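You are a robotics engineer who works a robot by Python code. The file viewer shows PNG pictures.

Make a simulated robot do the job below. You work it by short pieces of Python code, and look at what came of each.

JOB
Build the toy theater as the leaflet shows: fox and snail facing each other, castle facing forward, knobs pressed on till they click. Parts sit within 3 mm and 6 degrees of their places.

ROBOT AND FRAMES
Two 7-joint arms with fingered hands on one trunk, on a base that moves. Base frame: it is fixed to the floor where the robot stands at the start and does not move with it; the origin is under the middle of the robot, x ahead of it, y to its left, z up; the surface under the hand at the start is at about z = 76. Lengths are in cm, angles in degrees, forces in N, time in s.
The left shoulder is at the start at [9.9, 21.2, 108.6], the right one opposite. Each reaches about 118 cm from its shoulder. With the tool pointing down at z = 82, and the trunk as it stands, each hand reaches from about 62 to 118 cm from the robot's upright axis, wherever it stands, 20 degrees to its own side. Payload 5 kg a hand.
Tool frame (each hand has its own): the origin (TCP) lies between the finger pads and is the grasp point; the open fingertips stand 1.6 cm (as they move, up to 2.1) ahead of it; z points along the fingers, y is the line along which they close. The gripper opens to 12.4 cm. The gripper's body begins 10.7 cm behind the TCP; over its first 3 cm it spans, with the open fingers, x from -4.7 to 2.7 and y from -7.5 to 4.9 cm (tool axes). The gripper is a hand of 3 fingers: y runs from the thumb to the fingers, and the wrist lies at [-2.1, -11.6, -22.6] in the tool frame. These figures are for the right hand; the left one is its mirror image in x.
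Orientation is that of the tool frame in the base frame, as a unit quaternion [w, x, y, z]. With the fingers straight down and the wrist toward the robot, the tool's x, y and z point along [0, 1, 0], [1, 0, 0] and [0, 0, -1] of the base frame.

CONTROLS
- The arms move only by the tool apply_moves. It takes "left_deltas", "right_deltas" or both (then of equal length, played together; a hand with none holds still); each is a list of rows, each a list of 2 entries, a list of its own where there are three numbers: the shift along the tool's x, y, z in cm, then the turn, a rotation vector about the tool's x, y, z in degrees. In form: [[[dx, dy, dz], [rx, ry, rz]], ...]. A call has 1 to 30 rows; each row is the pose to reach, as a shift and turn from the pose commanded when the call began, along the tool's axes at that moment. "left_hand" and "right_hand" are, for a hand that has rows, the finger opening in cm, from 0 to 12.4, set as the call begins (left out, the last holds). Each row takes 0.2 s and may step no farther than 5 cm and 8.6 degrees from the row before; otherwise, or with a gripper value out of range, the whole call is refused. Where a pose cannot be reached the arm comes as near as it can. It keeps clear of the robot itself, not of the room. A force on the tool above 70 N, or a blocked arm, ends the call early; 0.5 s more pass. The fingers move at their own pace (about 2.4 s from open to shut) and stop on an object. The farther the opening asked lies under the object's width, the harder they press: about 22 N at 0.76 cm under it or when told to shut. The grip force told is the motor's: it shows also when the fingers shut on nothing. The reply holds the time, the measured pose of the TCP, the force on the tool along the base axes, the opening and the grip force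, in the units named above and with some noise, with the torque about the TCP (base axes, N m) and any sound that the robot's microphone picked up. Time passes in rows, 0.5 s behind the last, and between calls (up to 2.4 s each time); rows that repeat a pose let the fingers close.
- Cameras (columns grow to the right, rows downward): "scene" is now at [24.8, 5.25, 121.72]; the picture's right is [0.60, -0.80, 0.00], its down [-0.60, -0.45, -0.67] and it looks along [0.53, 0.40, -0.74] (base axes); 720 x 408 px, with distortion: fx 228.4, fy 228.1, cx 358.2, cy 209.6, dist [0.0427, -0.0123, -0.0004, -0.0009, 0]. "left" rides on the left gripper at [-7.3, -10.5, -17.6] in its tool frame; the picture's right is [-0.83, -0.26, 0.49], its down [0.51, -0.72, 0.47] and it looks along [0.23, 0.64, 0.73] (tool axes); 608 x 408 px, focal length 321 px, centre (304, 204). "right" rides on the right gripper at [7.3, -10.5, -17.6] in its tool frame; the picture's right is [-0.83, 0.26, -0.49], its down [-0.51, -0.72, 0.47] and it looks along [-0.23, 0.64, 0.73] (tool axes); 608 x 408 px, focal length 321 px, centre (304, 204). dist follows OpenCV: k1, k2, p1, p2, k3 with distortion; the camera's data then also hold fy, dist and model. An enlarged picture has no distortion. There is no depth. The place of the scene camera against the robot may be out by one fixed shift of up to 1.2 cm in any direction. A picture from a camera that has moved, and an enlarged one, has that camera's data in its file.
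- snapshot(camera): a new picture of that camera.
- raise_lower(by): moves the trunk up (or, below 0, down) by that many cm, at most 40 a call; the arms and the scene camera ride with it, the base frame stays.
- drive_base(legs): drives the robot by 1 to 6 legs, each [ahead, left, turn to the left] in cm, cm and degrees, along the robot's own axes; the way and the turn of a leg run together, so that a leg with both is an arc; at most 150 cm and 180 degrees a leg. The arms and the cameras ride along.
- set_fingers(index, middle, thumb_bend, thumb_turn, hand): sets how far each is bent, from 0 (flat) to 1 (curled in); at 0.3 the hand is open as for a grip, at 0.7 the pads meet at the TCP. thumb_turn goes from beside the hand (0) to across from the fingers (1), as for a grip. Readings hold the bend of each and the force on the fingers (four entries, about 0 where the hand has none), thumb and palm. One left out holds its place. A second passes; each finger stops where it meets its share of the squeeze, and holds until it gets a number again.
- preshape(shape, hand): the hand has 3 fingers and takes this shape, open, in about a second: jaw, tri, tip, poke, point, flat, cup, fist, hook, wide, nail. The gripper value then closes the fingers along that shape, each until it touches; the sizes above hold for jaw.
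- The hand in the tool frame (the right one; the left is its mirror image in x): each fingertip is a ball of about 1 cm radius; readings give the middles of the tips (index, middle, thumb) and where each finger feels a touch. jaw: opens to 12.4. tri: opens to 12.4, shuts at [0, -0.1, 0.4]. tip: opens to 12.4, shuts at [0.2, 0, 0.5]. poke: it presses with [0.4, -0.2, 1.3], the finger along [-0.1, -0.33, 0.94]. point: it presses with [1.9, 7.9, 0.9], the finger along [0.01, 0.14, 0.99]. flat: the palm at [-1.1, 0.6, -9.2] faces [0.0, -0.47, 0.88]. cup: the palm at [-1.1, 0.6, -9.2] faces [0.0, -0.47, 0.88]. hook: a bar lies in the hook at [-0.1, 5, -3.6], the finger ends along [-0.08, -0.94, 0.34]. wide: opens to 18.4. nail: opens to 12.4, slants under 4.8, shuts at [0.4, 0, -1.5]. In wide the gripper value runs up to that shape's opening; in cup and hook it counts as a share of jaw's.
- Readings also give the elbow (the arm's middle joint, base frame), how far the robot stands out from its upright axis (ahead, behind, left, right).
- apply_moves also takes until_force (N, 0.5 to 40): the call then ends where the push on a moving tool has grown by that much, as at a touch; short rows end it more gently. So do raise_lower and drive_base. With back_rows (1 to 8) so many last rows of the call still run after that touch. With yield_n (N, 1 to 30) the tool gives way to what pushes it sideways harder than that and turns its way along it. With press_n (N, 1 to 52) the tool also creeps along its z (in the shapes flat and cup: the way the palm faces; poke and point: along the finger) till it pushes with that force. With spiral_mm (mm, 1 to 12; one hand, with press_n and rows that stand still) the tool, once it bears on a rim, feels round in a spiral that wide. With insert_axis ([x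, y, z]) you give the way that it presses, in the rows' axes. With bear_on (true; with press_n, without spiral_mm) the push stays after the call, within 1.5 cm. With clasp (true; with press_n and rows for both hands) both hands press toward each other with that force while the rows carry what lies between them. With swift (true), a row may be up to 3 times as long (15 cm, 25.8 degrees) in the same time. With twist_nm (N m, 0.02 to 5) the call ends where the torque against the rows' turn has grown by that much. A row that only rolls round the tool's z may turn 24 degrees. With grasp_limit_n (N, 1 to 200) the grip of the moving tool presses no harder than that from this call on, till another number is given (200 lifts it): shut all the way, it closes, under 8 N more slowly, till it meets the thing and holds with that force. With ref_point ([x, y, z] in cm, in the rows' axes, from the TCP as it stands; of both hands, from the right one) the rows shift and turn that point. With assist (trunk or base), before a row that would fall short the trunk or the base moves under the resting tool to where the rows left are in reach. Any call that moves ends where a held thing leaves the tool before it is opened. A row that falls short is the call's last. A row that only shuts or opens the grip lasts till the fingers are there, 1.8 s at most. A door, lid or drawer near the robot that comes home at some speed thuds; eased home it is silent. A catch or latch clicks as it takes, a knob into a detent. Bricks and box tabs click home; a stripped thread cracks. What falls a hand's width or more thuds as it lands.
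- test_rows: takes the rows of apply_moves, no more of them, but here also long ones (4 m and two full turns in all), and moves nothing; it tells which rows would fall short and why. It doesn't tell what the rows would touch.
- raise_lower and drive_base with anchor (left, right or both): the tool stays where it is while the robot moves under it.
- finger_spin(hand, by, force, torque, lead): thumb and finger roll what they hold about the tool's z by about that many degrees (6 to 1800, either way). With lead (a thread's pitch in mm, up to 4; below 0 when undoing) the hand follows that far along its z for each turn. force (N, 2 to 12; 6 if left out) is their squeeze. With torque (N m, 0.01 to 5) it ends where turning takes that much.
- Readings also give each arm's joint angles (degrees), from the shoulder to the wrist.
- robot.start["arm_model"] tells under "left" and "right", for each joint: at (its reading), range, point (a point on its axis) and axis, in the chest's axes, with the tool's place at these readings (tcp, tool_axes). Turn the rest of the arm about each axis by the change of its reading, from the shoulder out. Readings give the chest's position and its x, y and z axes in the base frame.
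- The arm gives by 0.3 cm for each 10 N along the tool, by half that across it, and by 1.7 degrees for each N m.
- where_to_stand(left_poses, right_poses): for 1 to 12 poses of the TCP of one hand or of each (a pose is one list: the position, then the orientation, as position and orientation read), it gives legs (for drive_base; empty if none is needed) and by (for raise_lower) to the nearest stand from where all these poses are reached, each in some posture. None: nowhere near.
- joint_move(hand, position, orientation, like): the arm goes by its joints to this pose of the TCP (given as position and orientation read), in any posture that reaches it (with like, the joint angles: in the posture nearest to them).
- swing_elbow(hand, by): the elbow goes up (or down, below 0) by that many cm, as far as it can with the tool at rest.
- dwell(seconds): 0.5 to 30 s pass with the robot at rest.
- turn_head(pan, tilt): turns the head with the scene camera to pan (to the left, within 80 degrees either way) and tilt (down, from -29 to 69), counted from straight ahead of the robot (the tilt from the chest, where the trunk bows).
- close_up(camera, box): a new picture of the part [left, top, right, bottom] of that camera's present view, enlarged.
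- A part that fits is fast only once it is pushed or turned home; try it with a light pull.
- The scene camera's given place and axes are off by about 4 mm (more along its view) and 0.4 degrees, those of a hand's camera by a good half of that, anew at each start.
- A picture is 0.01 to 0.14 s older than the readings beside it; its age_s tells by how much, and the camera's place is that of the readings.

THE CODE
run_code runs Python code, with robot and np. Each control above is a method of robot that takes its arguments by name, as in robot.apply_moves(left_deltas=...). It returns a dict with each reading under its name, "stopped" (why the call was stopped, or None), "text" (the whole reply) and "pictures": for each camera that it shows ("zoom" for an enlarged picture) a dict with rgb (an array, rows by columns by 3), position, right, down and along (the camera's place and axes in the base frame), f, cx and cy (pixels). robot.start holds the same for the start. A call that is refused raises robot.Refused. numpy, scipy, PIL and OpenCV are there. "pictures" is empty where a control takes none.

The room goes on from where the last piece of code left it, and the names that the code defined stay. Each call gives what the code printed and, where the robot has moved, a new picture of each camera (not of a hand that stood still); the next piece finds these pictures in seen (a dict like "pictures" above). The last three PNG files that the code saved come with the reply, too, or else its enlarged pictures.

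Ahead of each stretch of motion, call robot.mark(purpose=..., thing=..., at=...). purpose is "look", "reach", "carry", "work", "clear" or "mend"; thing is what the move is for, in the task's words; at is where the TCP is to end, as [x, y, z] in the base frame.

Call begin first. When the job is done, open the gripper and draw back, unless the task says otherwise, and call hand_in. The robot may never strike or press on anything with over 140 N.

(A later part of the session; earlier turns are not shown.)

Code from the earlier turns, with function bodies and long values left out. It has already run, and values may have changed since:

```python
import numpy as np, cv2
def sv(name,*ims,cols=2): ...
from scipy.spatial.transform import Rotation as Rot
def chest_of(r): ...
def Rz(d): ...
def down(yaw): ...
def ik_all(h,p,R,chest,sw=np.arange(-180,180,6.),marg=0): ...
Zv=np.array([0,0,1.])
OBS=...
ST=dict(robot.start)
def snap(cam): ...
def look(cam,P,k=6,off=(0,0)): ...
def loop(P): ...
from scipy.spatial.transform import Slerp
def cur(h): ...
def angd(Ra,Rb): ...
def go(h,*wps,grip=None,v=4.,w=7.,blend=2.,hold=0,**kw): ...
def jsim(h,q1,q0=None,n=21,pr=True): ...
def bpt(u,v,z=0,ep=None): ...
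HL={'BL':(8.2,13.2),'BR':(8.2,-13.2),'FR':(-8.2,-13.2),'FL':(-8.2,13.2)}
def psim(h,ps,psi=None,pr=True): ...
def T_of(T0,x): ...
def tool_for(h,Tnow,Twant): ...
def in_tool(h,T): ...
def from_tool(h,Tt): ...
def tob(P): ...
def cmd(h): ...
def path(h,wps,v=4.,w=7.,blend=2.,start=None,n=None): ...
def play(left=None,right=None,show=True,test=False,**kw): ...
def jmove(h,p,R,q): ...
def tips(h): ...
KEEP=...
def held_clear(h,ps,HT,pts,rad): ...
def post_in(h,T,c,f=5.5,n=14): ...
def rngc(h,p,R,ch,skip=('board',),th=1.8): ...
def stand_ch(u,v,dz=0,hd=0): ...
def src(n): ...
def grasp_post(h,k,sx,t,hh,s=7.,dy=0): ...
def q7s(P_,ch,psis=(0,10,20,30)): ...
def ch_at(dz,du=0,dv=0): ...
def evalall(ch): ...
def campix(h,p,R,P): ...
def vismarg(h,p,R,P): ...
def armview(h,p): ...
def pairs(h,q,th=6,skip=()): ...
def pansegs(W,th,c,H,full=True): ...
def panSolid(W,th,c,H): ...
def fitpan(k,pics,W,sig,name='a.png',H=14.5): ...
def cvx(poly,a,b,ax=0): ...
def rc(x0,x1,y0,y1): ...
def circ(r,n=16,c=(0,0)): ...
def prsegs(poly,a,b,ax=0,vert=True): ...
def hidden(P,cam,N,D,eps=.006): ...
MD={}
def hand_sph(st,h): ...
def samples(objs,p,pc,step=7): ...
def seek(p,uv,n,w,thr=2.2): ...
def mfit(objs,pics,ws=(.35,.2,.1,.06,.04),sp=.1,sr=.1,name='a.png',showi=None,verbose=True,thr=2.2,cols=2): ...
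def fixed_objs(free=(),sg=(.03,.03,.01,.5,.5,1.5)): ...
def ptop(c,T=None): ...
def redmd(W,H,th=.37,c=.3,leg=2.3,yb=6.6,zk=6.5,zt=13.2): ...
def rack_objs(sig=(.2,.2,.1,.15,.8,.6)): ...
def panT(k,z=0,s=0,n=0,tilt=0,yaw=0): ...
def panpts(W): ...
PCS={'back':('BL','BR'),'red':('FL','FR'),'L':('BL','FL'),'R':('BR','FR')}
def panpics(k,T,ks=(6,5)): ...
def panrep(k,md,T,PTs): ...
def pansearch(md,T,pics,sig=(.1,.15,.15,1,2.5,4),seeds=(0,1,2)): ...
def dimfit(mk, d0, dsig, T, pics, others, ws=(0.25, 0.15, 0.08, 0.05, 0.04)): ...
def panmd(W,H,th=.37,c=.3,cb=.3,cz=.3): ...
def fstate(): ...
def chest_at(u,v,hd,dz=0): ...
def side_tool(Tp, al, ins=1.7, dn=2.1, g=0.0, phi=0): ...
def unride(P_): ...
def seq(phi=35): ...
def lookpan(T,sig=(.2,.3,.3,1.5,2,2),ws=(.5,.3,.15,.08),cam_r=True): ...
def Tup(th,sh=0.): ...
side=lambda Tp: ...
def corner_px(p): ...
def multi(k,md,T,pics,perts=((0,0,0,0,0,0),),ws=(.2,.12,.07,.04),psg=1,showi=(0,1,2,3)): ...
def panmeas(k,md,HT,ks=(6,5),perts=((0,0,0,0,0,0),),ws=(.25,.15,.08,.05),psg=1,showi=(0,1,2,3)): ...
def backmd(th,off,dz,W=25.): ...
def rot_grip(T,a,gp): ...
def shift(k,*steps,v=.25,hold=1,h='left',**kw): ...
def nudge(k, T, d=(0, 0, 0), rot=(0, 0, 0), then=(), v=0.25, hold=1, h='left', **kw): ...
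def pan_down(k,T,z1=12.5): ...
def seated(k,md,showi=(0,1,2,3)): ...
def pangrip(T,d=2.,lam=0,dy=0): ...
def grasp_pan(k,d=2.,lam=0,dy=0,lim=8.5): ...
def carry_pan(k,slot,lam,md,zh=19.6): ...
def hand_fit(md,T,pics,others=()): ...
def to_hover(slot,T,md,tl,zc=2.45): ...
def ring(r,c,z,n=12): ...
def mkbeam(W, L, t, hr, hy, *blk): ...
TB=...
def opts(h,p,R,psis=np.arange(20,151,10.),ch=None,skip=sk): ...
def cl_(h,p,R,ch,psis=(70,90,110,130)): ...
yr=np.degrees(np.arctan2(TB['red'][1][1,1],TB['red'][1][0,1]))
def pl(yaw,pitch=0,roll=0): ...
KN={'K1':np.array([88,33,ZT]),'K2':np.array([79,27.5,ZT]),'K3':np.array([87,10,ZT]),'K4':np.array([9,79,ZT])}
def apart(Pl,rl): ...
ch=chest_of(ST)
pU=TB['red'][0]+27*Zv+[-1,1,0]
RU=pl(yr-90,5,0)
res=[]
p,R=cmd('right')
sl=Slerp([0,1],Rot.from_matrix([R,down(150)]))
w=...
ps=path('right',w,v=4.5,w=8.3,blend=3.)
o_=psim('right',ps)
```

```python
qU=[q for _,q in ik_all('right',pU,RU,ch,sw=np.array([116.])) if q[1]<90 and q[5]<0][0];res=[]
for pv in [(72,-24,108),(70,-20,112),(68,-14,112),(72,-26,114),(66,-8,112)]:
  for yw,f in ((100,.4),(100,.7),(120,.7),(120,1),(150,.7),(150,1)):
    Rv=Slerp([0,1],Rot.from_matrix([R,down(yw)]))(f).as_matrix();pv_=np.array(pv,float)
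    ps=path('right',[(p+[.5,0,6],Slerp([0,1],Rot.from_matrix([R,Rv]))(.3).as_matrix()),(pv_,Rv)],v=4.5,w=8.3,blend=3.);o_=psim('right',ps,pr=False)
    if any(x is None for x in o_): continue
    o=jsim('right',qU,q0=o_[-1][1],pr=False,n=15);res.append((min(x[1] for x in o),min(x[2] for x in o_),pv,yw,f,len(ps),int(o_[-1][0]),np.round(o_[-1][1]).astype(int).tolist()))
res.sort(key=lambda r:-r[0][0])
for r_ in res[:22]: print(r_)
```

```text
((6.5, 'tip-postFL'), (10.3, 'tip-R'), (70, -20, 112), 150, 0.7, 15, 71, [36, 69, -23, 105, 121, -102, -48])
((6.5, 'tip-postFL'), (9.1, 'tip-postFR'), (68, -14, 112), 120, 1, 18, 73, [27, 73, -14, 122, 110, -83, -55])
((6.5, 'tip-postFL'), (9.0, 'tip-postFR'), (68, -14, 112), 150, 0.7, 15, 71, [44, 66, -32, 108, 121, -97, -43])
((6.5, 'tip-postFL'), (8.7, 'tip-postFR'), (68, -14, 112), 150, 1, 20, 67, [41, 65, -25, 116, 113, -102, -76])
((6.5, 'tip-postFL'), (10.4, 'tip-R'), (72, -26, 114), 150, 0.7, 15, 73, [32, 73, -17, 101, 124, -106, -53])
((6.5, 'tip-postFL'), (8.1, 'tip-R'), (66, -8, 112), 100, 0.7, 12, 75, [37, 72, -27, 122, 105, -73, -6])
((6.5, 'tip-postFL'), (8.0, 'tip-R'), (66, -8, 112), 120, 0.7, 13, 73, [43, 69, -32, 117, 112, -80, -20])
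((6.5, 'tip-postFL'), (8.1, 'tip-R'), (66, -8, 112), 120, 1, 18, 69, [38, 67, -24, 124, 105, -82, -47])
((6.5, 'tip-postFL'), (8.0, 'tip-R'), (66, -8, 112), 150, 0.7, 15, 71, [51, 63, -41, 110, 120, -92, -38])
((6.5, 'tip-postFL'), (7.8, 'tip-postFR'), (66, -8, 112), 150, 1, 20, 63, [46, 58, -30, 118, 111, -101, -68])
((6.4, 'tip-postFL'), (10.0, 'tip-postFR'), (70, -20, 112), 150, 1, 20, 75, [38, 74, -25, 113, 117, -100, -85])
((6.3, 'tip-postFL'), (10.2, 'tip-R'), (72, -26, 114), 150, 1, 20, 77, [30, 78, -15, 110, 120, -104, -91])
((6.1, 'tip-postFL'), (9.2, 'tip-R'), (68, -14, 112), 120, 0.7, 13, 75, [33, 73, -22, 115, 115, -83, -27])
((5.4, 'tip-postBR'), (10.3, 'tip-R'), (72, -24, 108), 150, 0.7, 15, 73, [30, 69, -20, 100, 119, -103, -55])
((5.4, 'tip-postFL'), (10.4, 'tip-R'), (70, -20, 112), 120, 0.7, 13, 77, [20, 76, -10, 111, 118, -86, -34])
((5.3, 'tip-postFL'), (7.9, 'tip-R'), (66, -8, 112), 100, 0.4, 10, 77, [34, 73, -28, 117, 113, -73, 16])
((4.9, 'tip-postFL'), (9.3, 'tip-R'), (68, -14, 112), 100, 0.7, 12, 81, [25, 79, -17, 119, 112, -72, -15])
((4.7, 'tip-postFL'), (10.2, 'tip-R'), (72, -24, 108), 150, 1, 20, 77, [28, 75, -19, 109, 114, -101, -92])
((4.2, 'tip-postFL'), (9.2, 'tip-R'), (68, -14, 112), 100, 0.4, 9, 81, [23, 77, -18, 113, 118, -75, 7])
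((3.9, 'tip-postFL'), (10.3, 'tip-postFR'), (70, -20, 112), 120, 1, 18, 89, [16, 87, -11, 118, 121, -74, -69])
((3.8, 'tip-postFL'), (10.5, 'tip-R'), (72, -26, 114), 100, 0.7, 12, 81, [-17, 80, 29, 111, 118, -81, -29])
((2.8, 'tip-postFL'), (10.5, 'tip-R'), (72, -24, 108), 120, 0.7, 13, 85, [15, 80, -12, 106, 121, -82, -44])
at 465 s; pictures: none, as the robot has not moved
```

```python
print({k:v for k,v in ST.items() if 'shape' in k},ST['right_fingertips'])
Rv=Slerp([0,1],Rot.from_matrix([R,down(150)]))(.7).as_matrix();pv_=np.array([68,-14,112.])
ps=path('right',[(p+[.5,0,6],Slerp([0,1],Rot.from_matrix([R,Rv]))(.3).as_matrix()),(pv_,Rv)],v=4.5,w=8.3,blend=3.)
t=play(right=ps,test=True);print(t)
if t.startswith('every'):
    robot.mark(purpose='reach',thing='red beam',at=list(map(float,TB['red'][0]+1.9*Zv)))
    r=play(right=ps,right_hand=3.3)
    o=jsim('right',qU)
    if min(x[1] for x in o)[0]>3.5: jmove('right',pU,RU,qU)
```

```text
{'left_shape': 'jaw', 'right_shape': 'jaw'} [[0.77, 2.27, 0.48], [-1.48, 2.29, 0.47], [0.09, -2.4, 0.27]]
every row is in reach
right fingertips at the last pose, as now bent (base frame): [[66.1, -12.5, 111.9], [67.9, -11.4, 110.9], [68.9, -16.2, 111.5]]
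t 469.0 None {}
  right p [67.86, -13.91, 111.9] F [-0.3, 0.2, 0.4] gap 3.33 err [-0.14  0.09 -0.1 ] 0.3 psi 63 (13.9, 'tip-postFR') [  38   61  -22  108  117 -102  -39]
min (6.3, 'tip-postFL') [[67.8, -13.8, 112.0], [64.8, -1.5, 108.7], [59.8, 10.0, 107.6], [54.1, 17.9, 106.6], [50.9, 20.8, 104.5], [53.4, 18.9, 102.8]]
t 473.8 stopped None {}
  right p [53.32, 19.03, 102.9] F [0.9, 0.0, -0.6] T [0.0, -0.01, -0.01] gap 3.33 gf 0.0 el [68.27, -4.63, 145.06] q [108.7, 7.7, -116.3, 113.6, 96.8, -99.8, -162.3]
  err [-0.1   0.11 -0.05] 0.35847354817626054 psi 114 (6.4, 'tip-postFL')
at 474 s; pictures: scene, right
```

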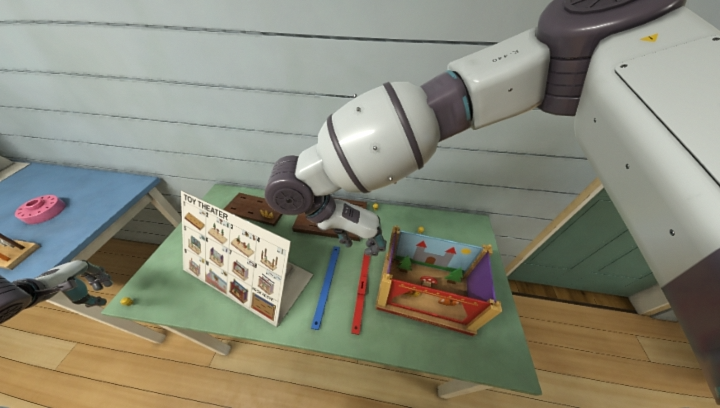

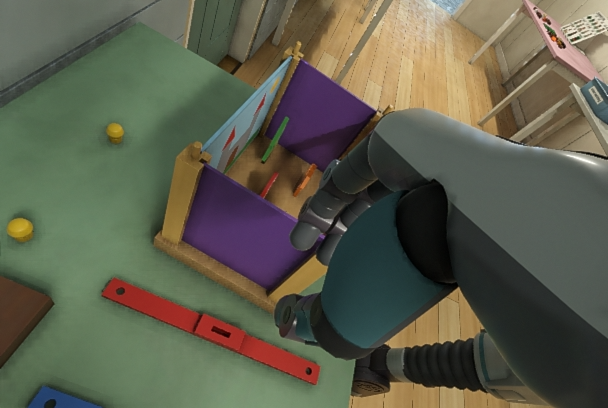

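```python
Tb=TB['red'];ay=Tb[1][:,1]
pics=[look('right',Tb[0]+1*Zv,6),look('right',Tb[0]+12.5*ay,6),look('right',Tb[0]-12.5*ay,6),snap('right'),look('scene',Tb[0]+[0,4,0],5),look('scene',bpt(0,0,10),4)]
def mkbeam(W,L,t,hr,hy,*blk):
    sg=[prsegs(rc(-W/2,W/2,-L/2,L/2),0,t,ax=2)]+[ring(hr,(0,s*hy),t,8) for s in (1,-1)];occ=[cvx(rc(-W/2,W/2,-L/2,L/2),0,t,ax=2)]
    if blk:
        bw,bl,bh,sw,sl_=blk;sg+=[prsegs(rc(-bw/2,bw/2,-bl/2,bl/2),t,bh,ax=2),loop(np.c_[np.array(rc(-sw/2,sw/2,-sl_/2,sl_/2)),np.full(4,bh)])];occ+=[cvx(rc(-bw/2,bw/2,-bl/2,bl/2),t-.1,bh,ax=2)]
    return dict(segs=np.concatenate(sg),occ=occ,W=L)
def ring(r,c,z,n=8):
    # short tangent pieces whose middles lie on the circle
    a=np.arange(n)*2*np.pi/n;m=np.c_[c[0]+r*np.cos(a),c[1]+r*np.sin(a),np.full(n,z)];t=np.c_[-np.sin(a),np.cos(a),np.zeros(n)]*r*.36
    return np.stack([m-t,m+t],1)
d=np.array([2.42,29.25,.7,.48,13.2,2.42,6.,1.55,.68,2.49]);T1=Tb
for it in range(3):
    ob=[dict(n='p',md=mkbeam(*d),T=T1,sig=(.2,.2,.1,.05,.05,1))]+fixed_objs();mfit(ob,pics,ws=(.3,.15,.08) if it==0 else (.1,.06),name=None,verbose=False);T1=ob[0]['T']
    T1,d=dimfit(mkbeam,d,[.1,.3,.2,.05,.1,.1,.4,.3,.05,.2],T1,pics,[],ws=(.25,.15,.08) if it==0 else (.1,.06));print(d,T1[0])
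ob=[dict(n='p',md=mkbeam(*d),T=T1,sig=(.1,.1,.1,.05,.05,1))]+fixed_objs();mfit(ob,pics,ws=(.08,.05),showi=(0,1,2,3));T1=ob[0]['T'];print(T1[0],np.degrees(np.arctan2(T1[1][1,1],T1[1][0,1])),tob(T1[0]),[p_['dc'] for p_ in pics[3:5]])
```

```text
[ 2.4  29.54  0.72  0.47 13.18  2.46  5.99  1.51  0.68  2.48] [54.41 17.98 76.11]
[ 2.4  29.53  0.72  0.47 13.18  2.46  5.99  1.5   0.69  2.49] [54.4  17.98 76.13]
[ 2.4  29.52  0.72  0.47 13.17  2.46  5.99  1.49  0.69  2.49] [54.4  17.98 76.14]
inliers [483 115  83  43  84  54   0 216  80  59 234] [(150, 0.18), (65, 0.34), (67, 0.24), (280, 0.38), (364, 0.4), (714, 0.31)]
[54.4  17.98 76.14] 24.09957581059095 [-3.77 20.79 -2.8 ] [array([-0.07, -0.07,  0.15, -0.02, -0.04,  0.07]), array([ 0.02, -0.08,  0.08, -0.13,  0.  ,  0.04])]
at 474 s; pictures: a.png
```

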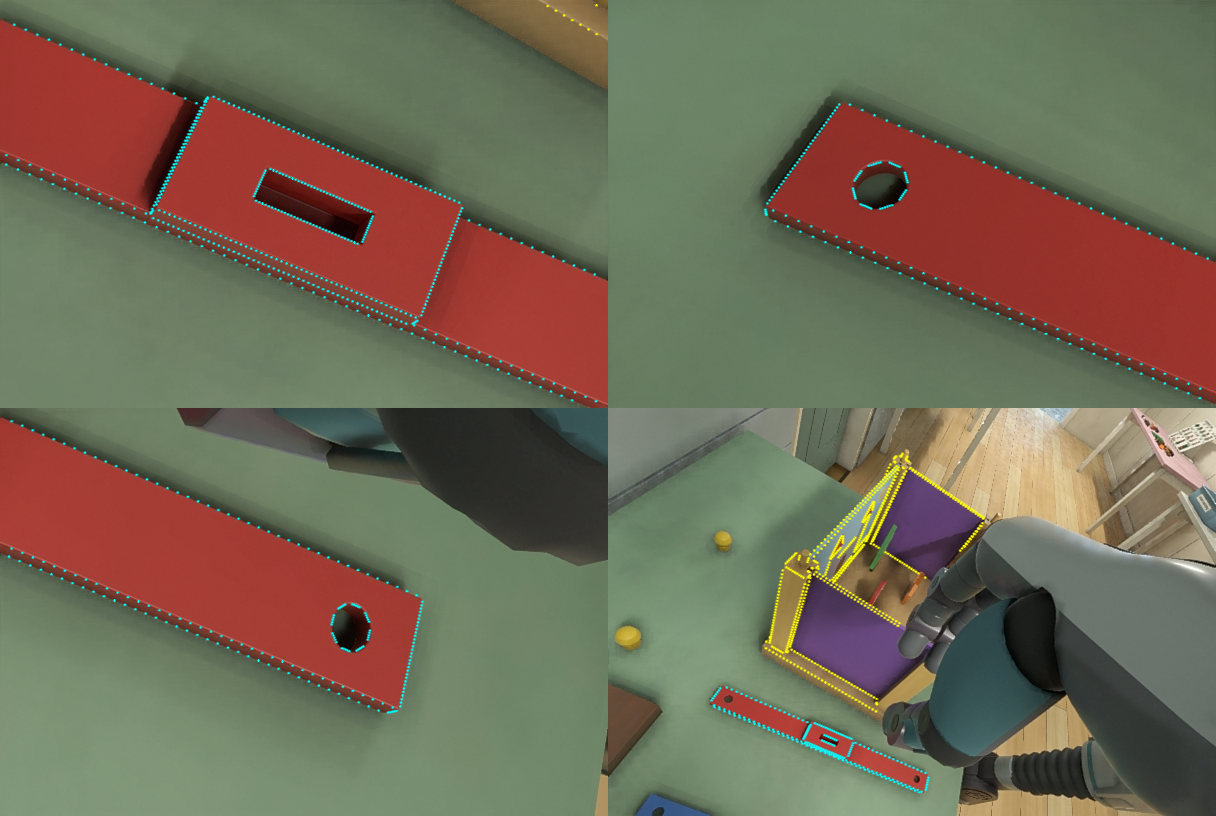

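```python
MD['bblue']=mkbeam(2.4,29.58,.8,.475,13.2);MD['bred']=mkbeam(2.4,29.58,.8,.475,13.2,2.42,6.,1.58,.68,2.49)
TB['red']=(np.r_[T1[0][:2],76.05],T1[1]);yr=24.1;Rg=pl(yr-90,4,0);ex,ey=down(yr-90)[:,0],down(yr-90)[:,1]
pg=TB['red'][0]+.2*ex+1.75*Zv
ps=path('right',[(pg+16*Zv-1.2*ey,Rg),(pg+4.5*Zv-.6*ey,Rg,2.2)],v=3.5,blend=2);o_=psim('right',ps);t=play(right=ps+[(pg,Rg)],test=True);print(t)
if t.startswith('every'):
    r=play(right=ps)
    sv('a.png',look('scene',pg+6*Zv,6),look('right',pg,2.5),look('scene',np.array([46,31,101.]),6),look('left',np.array([46,31,101.]),2) if vismarg('left',*cur('left'),[[46,31,101.]])[0][0]>0 else snap('right'))
```

```text
unreach 0 min (2.5, 'wrist-leaf') psi [114, 114, 114, 114] end q [  93.    3. -128.  100.   83.  -91. -164.] marg 8
every row is in reach
right fingertips at the last pose, as now bent (base frame): [[56.5, 16.0, 77.4], [54.4, 15.0, 77.2], [53.5, 20.5, 77.5]]
t 476.1 None {}
  right p [54.38, 18.38, 82.28] F [0.2, -0.2, 0.4] gap 3.33 err [ 0.04 -0.22 -0.02] 0.2 psi 111 (2.6, 'wrist-leaf') [  91    5 -125  100   81  -93 -164]
at 476 s; pictures: scene, right, a.png
```

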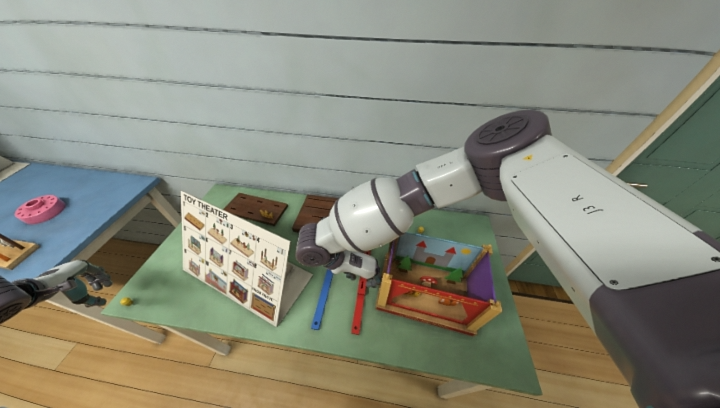

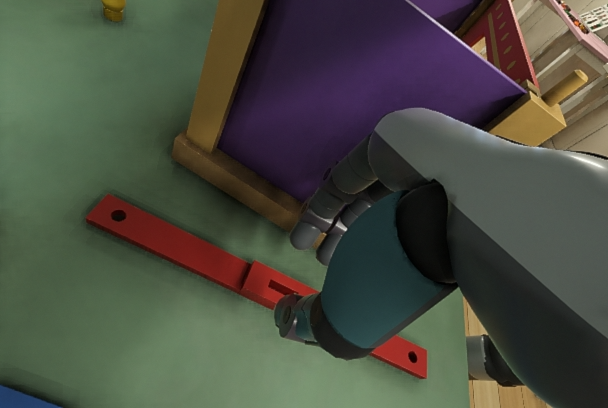

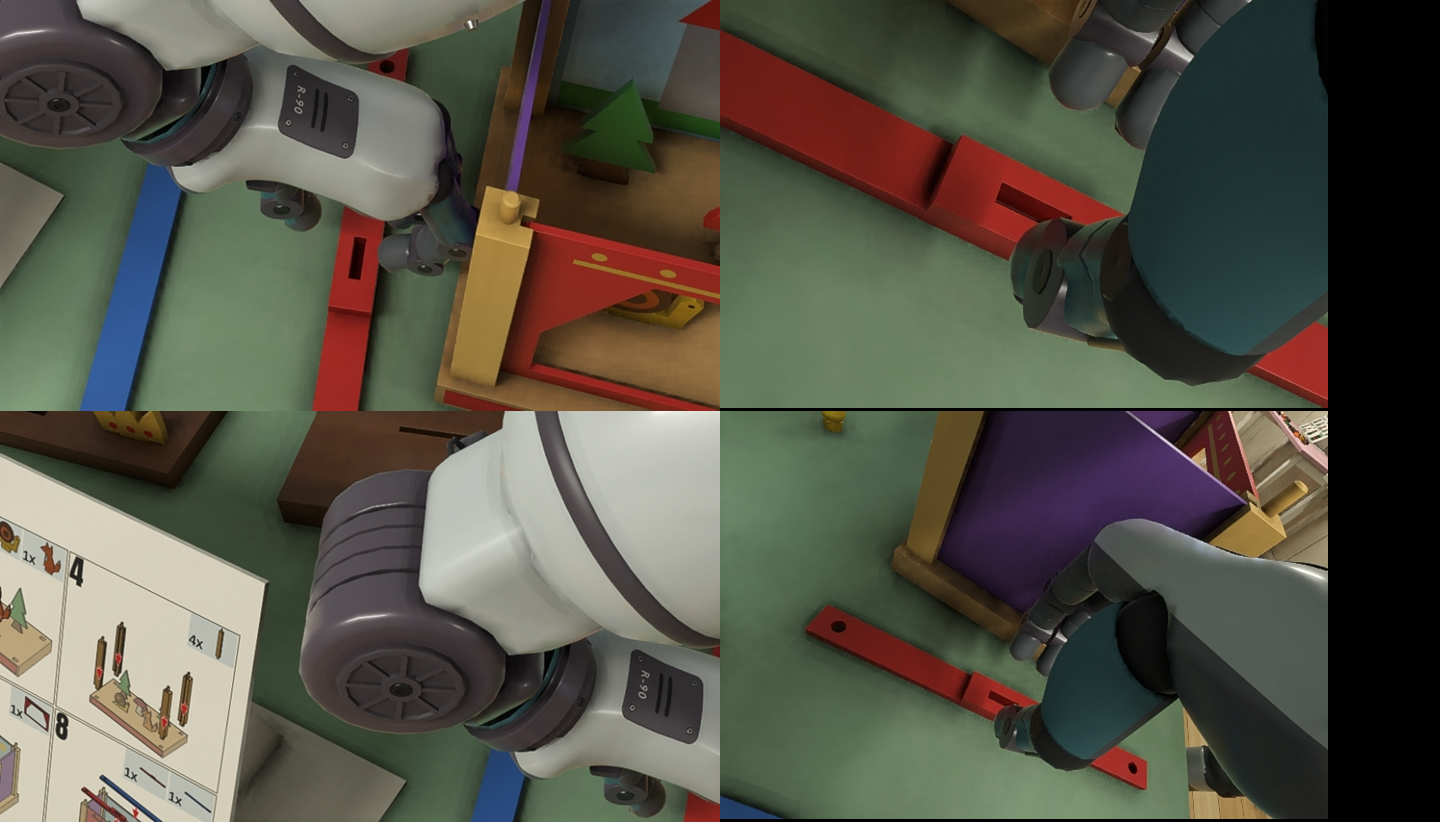

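```python
r=go('right',(pg+2.2*Zv-.08*ey,Rg,1.),(pg+.4*Zv-.08*ey,Rg,.5),(pg-.35*Zv-.08*ey,Rg,.22),blend=.6,until_force=2.5)
tips('right');print(r.get('right_touch'),(cur('right')[0]-TB['red'][0])@down(yr-90))
sv('a.png',look('scene',pg+3*Zv,6),look('right',pg,4))
```

```text
t 479.1 stopped in row 10 (right hand): the force on the tool changed by as much as was asked; the commanded pose now lies on the row's line, as far along as the tool got {}
  right p [54.53, 18.21, 77.64] F [0.2, 1.2, 0.4] gap 3.42 err [-0.02  0.08  0.19] 0.3 psi 107 (0.3, 'tip-beamred') [  85    6 -125   96   76  -94 -166]
  tips [[0.78, 2.52, 0.43], [-1.57, 2.59, 0.5], [0.01, -2.71, 0.31]] ff [0.1, 0.9, 0.0]
[None, [-1.78, 5.85, -1.31], None] [ 0.21 -0.16 -1.59]
at 479 s; pictures: scene, right, a.png
```

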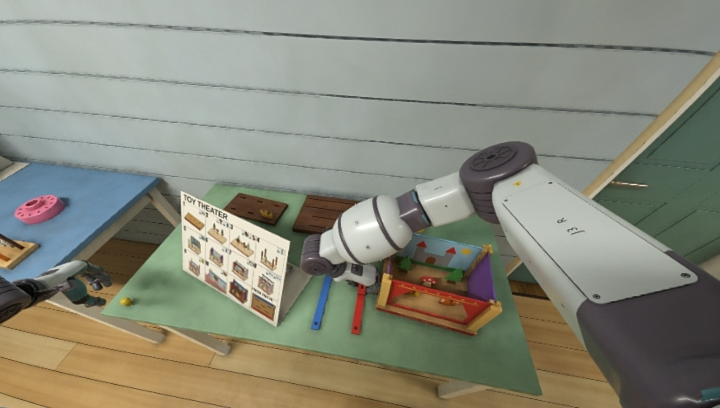

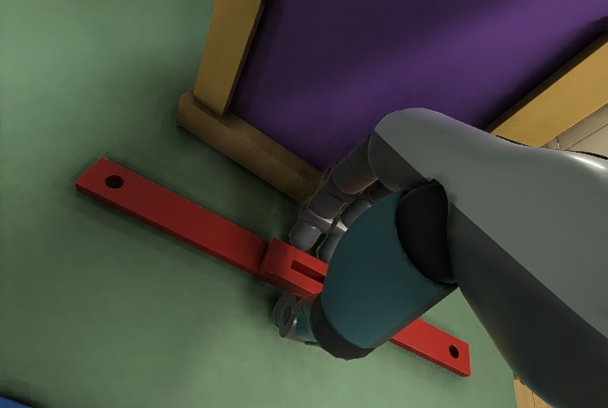

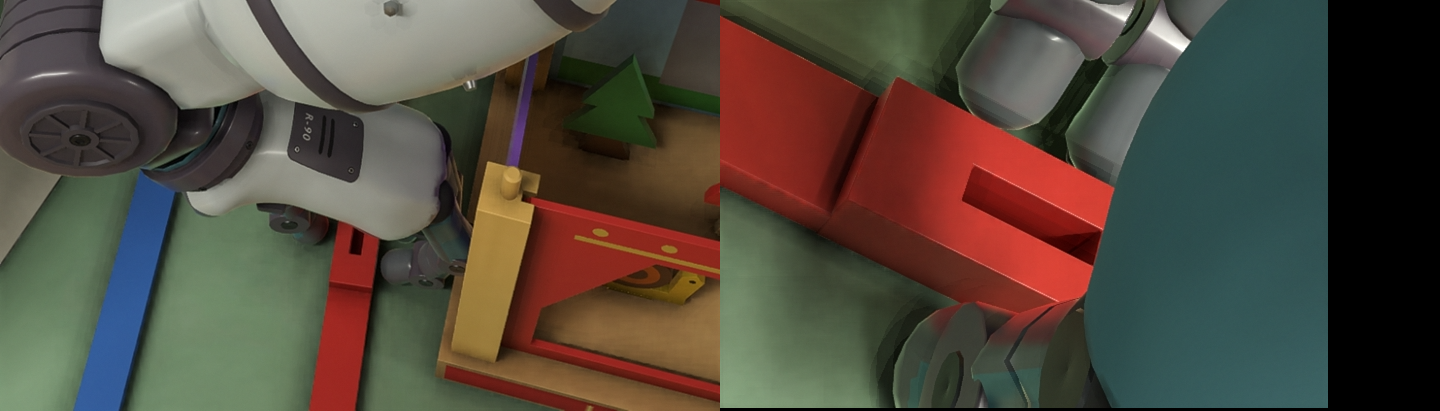

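```python
h='right';r=play(right=[cur(h)]*6,right_hand=0,grasp_limit_n=12,show=False)
if ST[h+'_grasp_force']<8: r=play(right=[cmd(h)]*3,show=False)
tips(h);print(' F',ST[h+'_contact_force'],'gap',ST[h+'_finger_gap'],'gf',ST[h+'_grasp_force'],r.get('right_touch'))
md=MD['bred'];Tb=TB['red']
pics=[look('right',Tb[0]+1*Zv,3),look('right',Tb[0]+12.5*ay,4),look('right',Tb[0]-12.5*ay,5),snap('right'),look('scene',Tb[0]+[0,0,3],5),look('scene',bpt(0,0,10),4)]
ob=[dict(n='p',md=md,T=Tb,sig=(.2,.2,.1,.5,1,1.5))]+fixed_objs();mfit(ob,pics,ws=(.3,.15,.08,.05),showi=(0,1,2,4));T=ob[0]['T'];HT=in_tool('right',T)
print(T[0],Rot.from_matrix(Tb[1].T@T[1]).as_rotvec(degrees=True),HT[0])
```

```text
tips [[0.9, 1.9, 0.55], [-1.61, 1.96, 0.5], [-0.05, -1.98, 0.33]] ff [6.1, 4.3, 10.0]
 F [0.7, 0.3, -0.1] gap 2.25 gf 13.1 [[0.88, 1.17, 0.48], [-1.62, 1.21, 0.51], [0.0, -1.2, 0.3]]
inliers [274  53  44  39  85  45   0 142  43  38 262] [(50, 0.57), (69, 0.44), (71, 0.66), (133, 0.24), (311, 0.45), (575, 0.35)]
[54.43 18.08 75.99] [-0.77  1.12 -0.3 ] [-0.24  0.04  1.66]
at 481 s; pictures: scene, right, a.png
```

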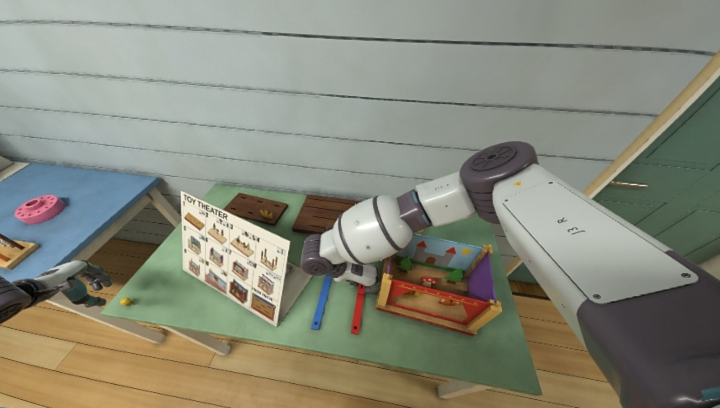

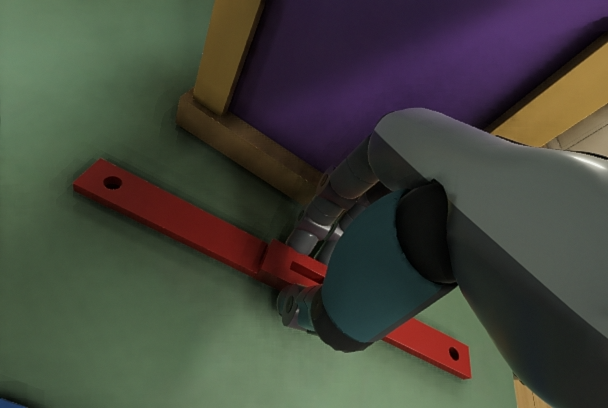

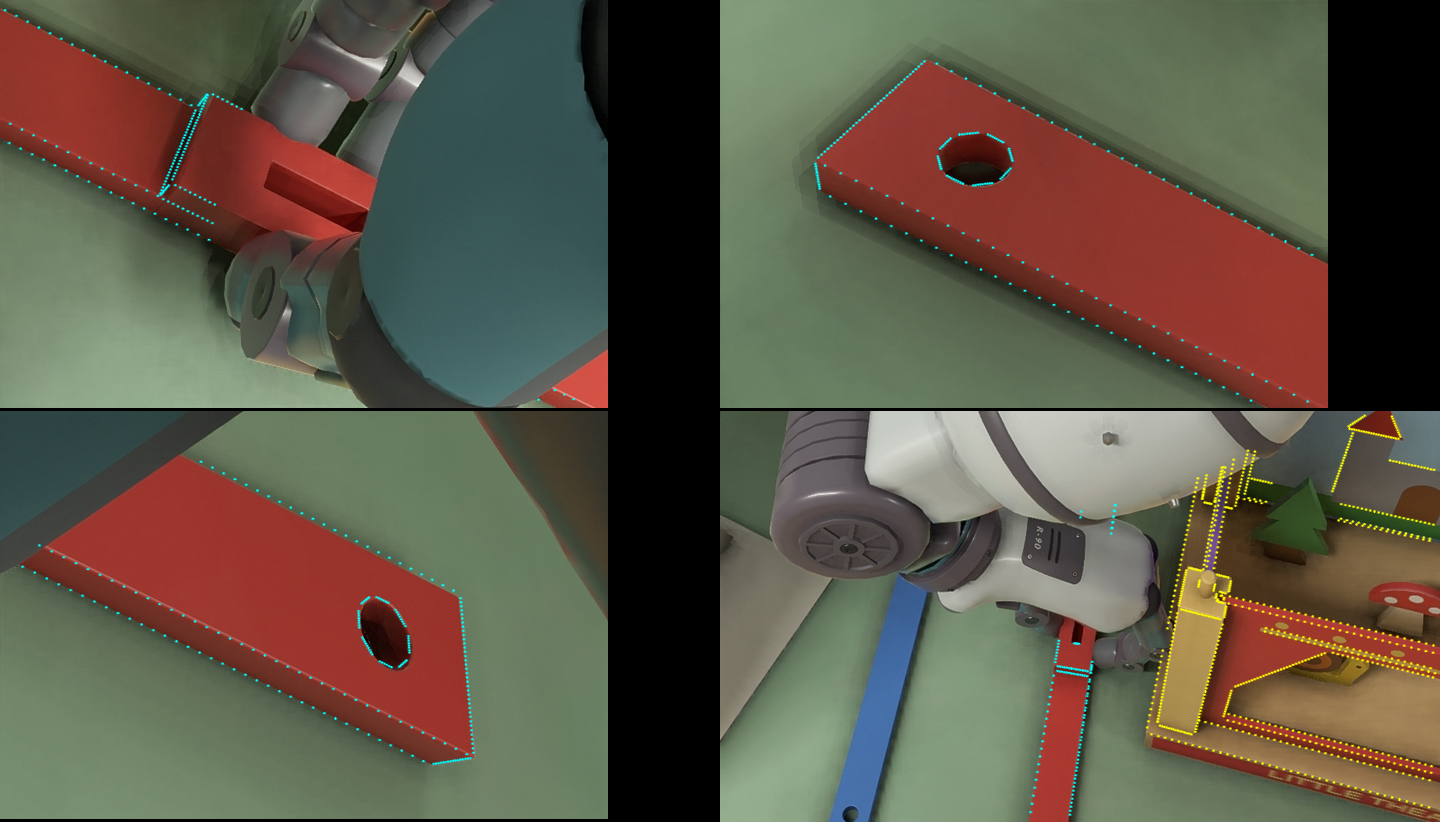

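```python
T=(T[0],T[1]@Rz(180));HT=in_tool('right',T)
BPTS=[[x,y,z] for x in (-1.2,1.2) for y in np.linspace(-14.8,14.8,21) for z in (0,.8)]
def beam_carry(h,slot,T,yawmid,tl=-1.7,zc=19.85,side=None,v=3.4):
    p,R=cmd(h);a=tool_for(h,T,panT(slot,zc,tilt=tl));sl=Slerp([0,1],Rot.from_matrix([R,a[1]]));zt=a[0][2]+2.0
    w=[(p+1.5*Zv+.25*side,R,.8),(p+6*Zv+side,R,2.),(np.r_[(p+side)[:2],zt-2.5],R),(np.r_[(p*.85+a[0]*.15)[:2],zt+.5],sl(.15).as_matrix()),(np.r_[(p*.1+a[0]*.9)[:2],zt],sl(.93).as_matrix()),(a[0]+.9*Zv,a[1],1.5),a+(.9,)]
    ps=path(h,w,v=v,w=7,blend=1.5);o_=psim(h,ps);print(len(ps),held_clear(h,ps[3:-3],in_tool(h,T),BPTS,0),[x and x[2][0] for x in o_]);return ps
OBS.pop('beamred',None);ps=beam_carry('right','red',T,0,side=-.8*ey)
print(play(right=ps[:30],test=True));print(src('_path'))
```

```text
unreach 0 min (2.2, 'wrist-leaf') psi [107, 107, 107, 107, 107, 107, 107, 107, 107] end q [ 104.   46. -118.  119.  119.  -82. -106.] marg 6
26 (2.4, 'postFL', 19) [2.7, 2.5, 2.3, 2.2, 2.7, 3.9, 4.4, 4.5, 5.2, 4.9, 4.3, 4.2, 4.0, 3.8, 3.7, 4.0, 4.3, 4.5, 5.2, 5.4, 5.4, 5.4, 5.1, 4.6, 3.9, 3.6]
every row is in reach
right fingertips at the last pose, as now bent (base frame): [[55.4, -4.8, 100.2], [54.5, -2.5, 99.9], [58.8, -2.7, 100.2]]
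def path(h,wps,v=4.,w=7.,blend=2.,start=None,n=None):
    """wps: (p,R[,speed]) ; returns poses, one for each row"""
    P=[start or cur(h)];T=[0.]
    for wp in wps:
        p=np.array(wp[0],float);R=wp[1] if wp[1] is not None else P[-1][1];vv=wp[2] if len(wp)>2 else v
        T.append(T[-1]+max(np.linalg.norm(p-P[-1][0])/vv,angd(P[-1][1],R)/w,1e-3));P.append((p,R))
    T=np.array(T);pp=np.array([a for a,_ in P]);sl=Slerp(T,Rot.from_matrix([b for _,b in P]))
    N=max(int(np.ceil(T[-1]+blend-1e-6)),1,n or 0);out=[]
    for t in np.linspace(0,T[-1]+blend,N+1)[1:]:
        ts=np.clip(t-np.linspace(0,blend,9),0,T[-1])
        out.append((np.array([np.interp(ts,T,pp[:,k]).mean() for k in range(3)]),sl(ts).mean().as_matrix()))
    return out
at 481 s; pictures: scene
```

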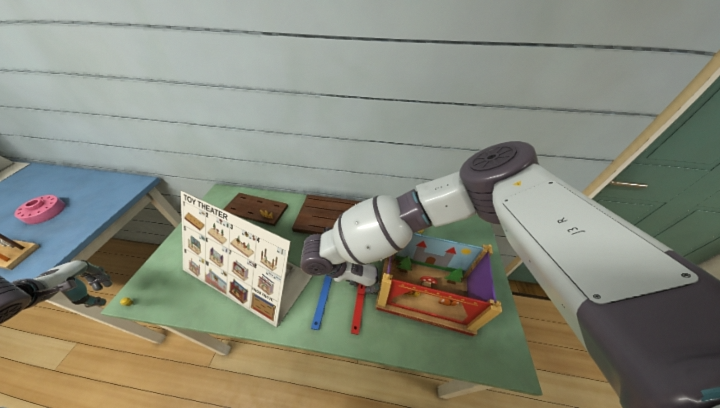

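```python
robot.mark(purpose='carry',thing='red beam',at=list(map(float,tool_for('right',T,panT('red',16.9))[0])))
r=play(right=ps[:8]);tips('right')
T1=from_tool('right',HT);ay=T1[1][:,1]
pics=[look('right',T1[0]+12.5*ay,4),look('right',T1[0]-12.5*ay,4),snap('right'),look('scene',T1[0],5)]
ob=[dict(n='p',md=md,T=T1,sig=(.15,.15,.15,1.5,2,1))]+fixed_objs();mfit(ob,pics,ws=(.4,.2,.1,.05));T=ob[0]['T'];H2=in_tool('right',T)
print('in-hand change',(H2[0]-HT[0])@HT[1],Rot.from_matrix(HT[1].T@H2[1]).as_rotvec(degrees=True),T[0])
```

```text
t 483.4 None {}
  right p [53.98, 18.69, 93.99] F [0.2, -0.9, 0.5] gap 2.24 err [-0.22 -0.24  0.12] 0.2 psi 106 (4.3, 'fing-postFL') [  96    9 -116  109   86 -103 -163]
  tips [[0.9, 1.9, 0.55], [-1.56, 1.89, 0.44], [0.07, -2.11, 0.35]] ff [5.7, 4.5, 10.3]
inliers [219 118  32  15  40  17   0 116  49  23  65] [(61, 0.21), (90, 0.55), (282, 0.4), (385, 0.37)]
in-hand change [ 0.21 -0.02  0.06] [ 0.46 -0.53 -0.54] [53.82 18.8  92.39]
at 483 s; pictures: scene, right, a.png
```

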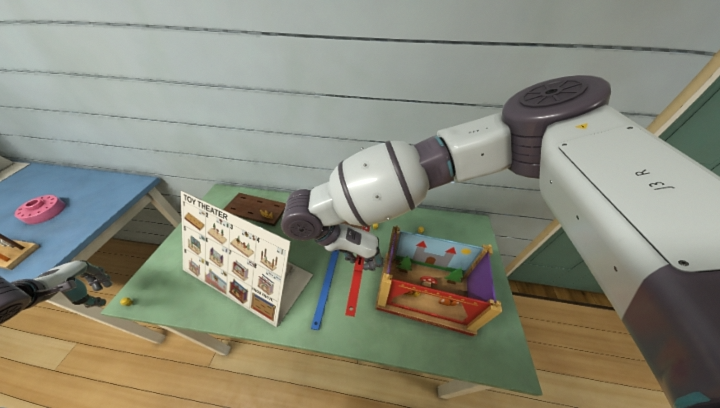

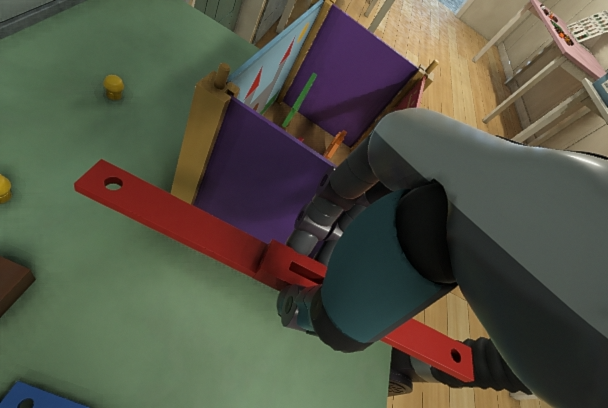

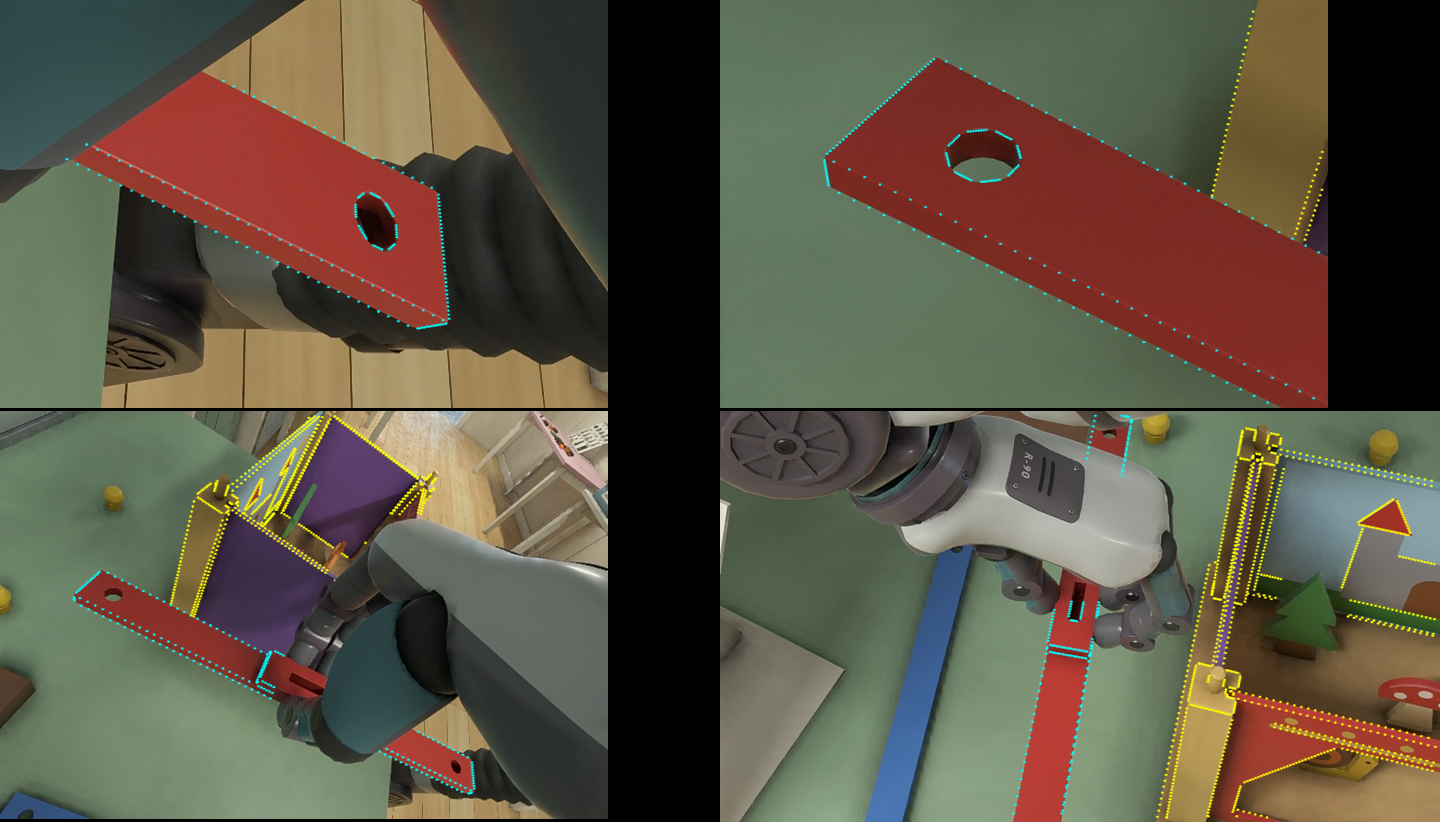

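```python
HT=in_tool('right',T)
def beam_to(h,slot,T,tl=-1.7,zc=19.85,v=3.4):
    p,R=cmd(h);a=tool_for(h,T,panT(slot,zc,tilt=tl));sl=Slerp([0,1],Rot.from_matrix([R,a[1]]));zt=a[0][2]+2.0
    w=[(np.r_[p[:2],zt-2.5],R),(np.r_[(p*.85+a[0]*.15)[:2],zt+.5],sl(.15).as_matrix()),(np.r_[(p*.1+a[0]*.9)[:2],zt],sl(.93).as_matrix()),(a[0]+.9*Zv,a[1],1.5),a+(.9,)]
    ps=path(h,w,v=v,w=7,blend=1.5);o_=psim(h,ps);hc=held_clear(h,ps[:-3],in_tool(h,T),BPTS,0);print(len(ps),hc);return ps,hc
def beamrep(k,T,PTs):
    W=panT(k);f=lambda P:(P-W[0])@W[1];E=[]
    print('beam centre n,s,z',f(T[0]),'tilt,roll,yaw',Rot.from_matrix(W[1].T@T[1]).as_rotvec(degrees=True))
    for s,c in zip((1,-1),PCS[k]):
        hb=f(T[0]+T[1]@[0,s*13.2,0]);pt=f(PTs[c][0]+18.7*PTs[c][1][:,2]);E.append(hb-pt)
        print('  ',c,'hole-peg n %.3f s %.3f z %.2f | peg dn %.2f ds %.2f'%(*(hb-pt),pt[0],pt[1]-s*13.2))
    return E
def beammeas(h,k,md,HT,perts=((0,0,0,0,0,0),),psg=.5,ws=(.25,.15,.08,.05),other=None,showi=(0,1,2,3)):
    T=from_tool(h,HT);cs_=[bpt(*HL[c],18) for c in PCS[k]]
    pics=[look(h,c,4.5) for c in cs_]+[look('scene',c,6) for c in cs_]+[snap(h),look('scene',bpt(0,0,12),3.5)]+([look(other,c,6) for c in cs_] if other else [])
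    best=None
    for x in perts:
        pp=[dict(p) for p in pics];ob=[dict(n='p',md=md,T=T_of(T,np.array(x,float)),sig=(.15,.15,.15,.7,1,.7))]+fixed_objs(free=PCS[k],sg=(.03,.03,.01,psg,psg,1.5))
        n=mfit(ob,pp,ws=ws,name=None,verbose=False,sp=.13,sr=.13);print(n[0],end=' ')
        if best is None or n[0]>best[0]: best=(n[0],ob,pp)
    _,ob,pp=best;mfit(ob,pp,ws=(.06,.04),showi=showi,sp=.13,sr=.13);T=ob[0]['T'];E=beamrep(k,T,{o['n']:o['T'] for o in ob[1:5]})
    H2=in_tool(h,T);print('   in-hand change',(H2[0]-HT[0])@HT[1],Rot.from_matrix(HT[1].T@H2[1]).as_rotvec(degrees=True));return T,E,pp,ob
ps,hc=beam_to('right','red',T);t=play(right=ps,test=True);print(t)
if t.startswith('every') and hc[0]>1.5:
    r=play(right=ps+[ps[-1]])
    PB=((0,0,0,0,0,0),(.15,0,0,0,0,0),(-.15,0,0,0,0,0),(0,0,0,0,0,.6),(0,0,0,0,0,-.6))
    T,E,pp,ob=beammeas('right','red',md,HT,PB)
```

```text
unreach 0 min (3.6, 'tip-postFL') psi [106, 106, 106, 106, 106, 106, 106] end q [ 102.   46. -116.  119.  119.  -84. -106.] marg 8
19 (2.4, 'postFL', 15)
every row is in reach
right fingertips at the last pose, as now bent (base frame): [[55.3, -4.8, 100.1], [54.5, -2.5, 99.9], [58.8, -2.7, 100.1]]
t 487.6 None {}
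  right p [56.76, -3.28, 100.41] F [-0.6, -0.1, -0.5] gap 2.24 err [ 0.05 -0.07  0.01] 0.5 psi 104 (3.6, 'tip-red') [ 100   47 -113  119  118  -85 -105]
329 221 328 330 328 inliers [326  92  46 232 166  61   0 100  55  81 347] [(174, 0.52), (175, 0.51), (341, 0.53), (235, 0.29), (287, 0.36), (536, 0.29)]
beam centre n,s,z [-0.07  0.05 19.8 ] tilt,roll,yaw [-1.37  0.25  0.25]
   FL hole-peg n -0.163 s -0.028 z 0.77 | peg dn 0.03 ds 0.08
   FR hole-peg n -0.009 s 0.054 z 1.42 | peg dn -0.00 ds 0.00
   in-hand change [-0.08  0.13 -0.05] [ 0.   -0.09  0.04]
at 488 s; pictures: scene, right, a.png
```

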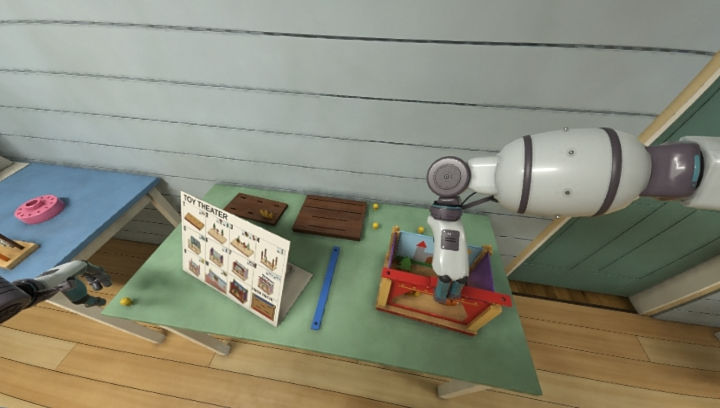

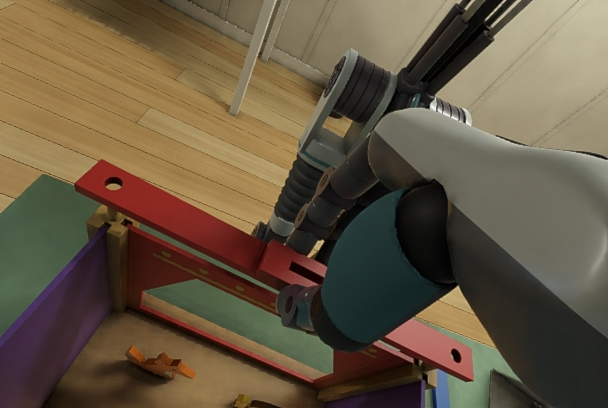

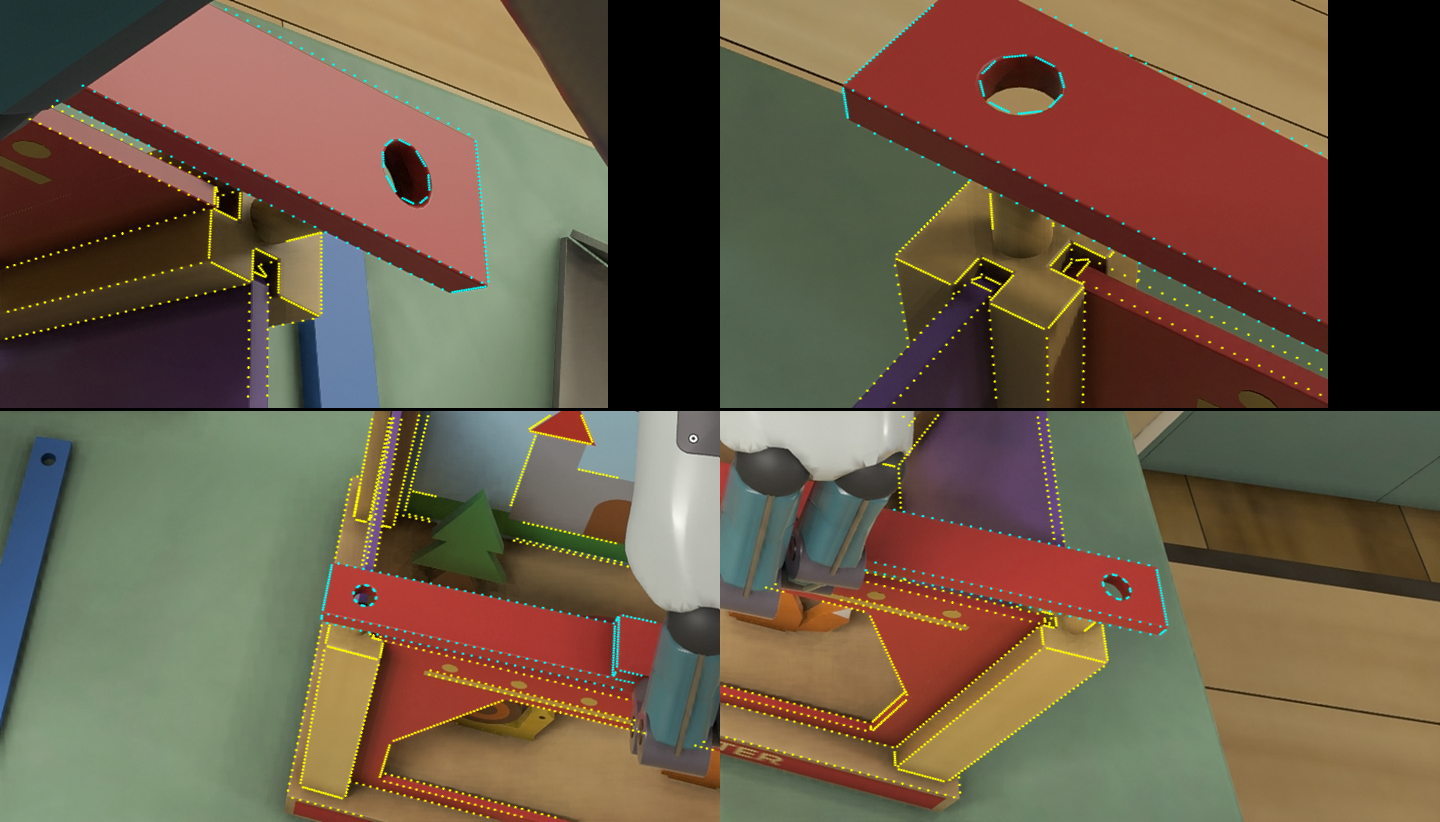

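```python
HT=in_tool('right',T)
r=shift('red',(.14,.01,-.25),(0,0,-.4),v=.2,h='right')
T,E,pp,ob=beammeas('right','red',md,HT,PB[:3])
```

```text
t 488.9 None {}
  right p [57.06, -3.2, 99.83] F [-1.0, 0.6, 0.5] gap 2.24 err [ 0.2  -0.02  0.07] 0.3 psi 104 (3.0, 'tip-red') [ 100   47 -114  118  118  -85 -105]
333 333 332 inliers [333  87  51 202 153  62   0  97  62  84 327] [(140, 0.57), (158, 0.46), (340, 0.44), (230, 0.28), (262, 0.33), (532, 0.3)]
beam centre n,s,z [ 0.16  0.05 19.17] tilt,roll,yaw [-1.61 -0.18 -0.12]
   FL hole-peg n 0.136 s -0.019 z 0.09 | peg dn 0.05 ds 0.07
   FR hole-peg n 0.131 s 0.055 z 0.85 | peg dn -0.00 ds 0.00
   in-hand change [-0.09  0.02 -0.05] [-0.18 -0.09 -0.07]
at 489 s; pictures: scene, right, a.png
```

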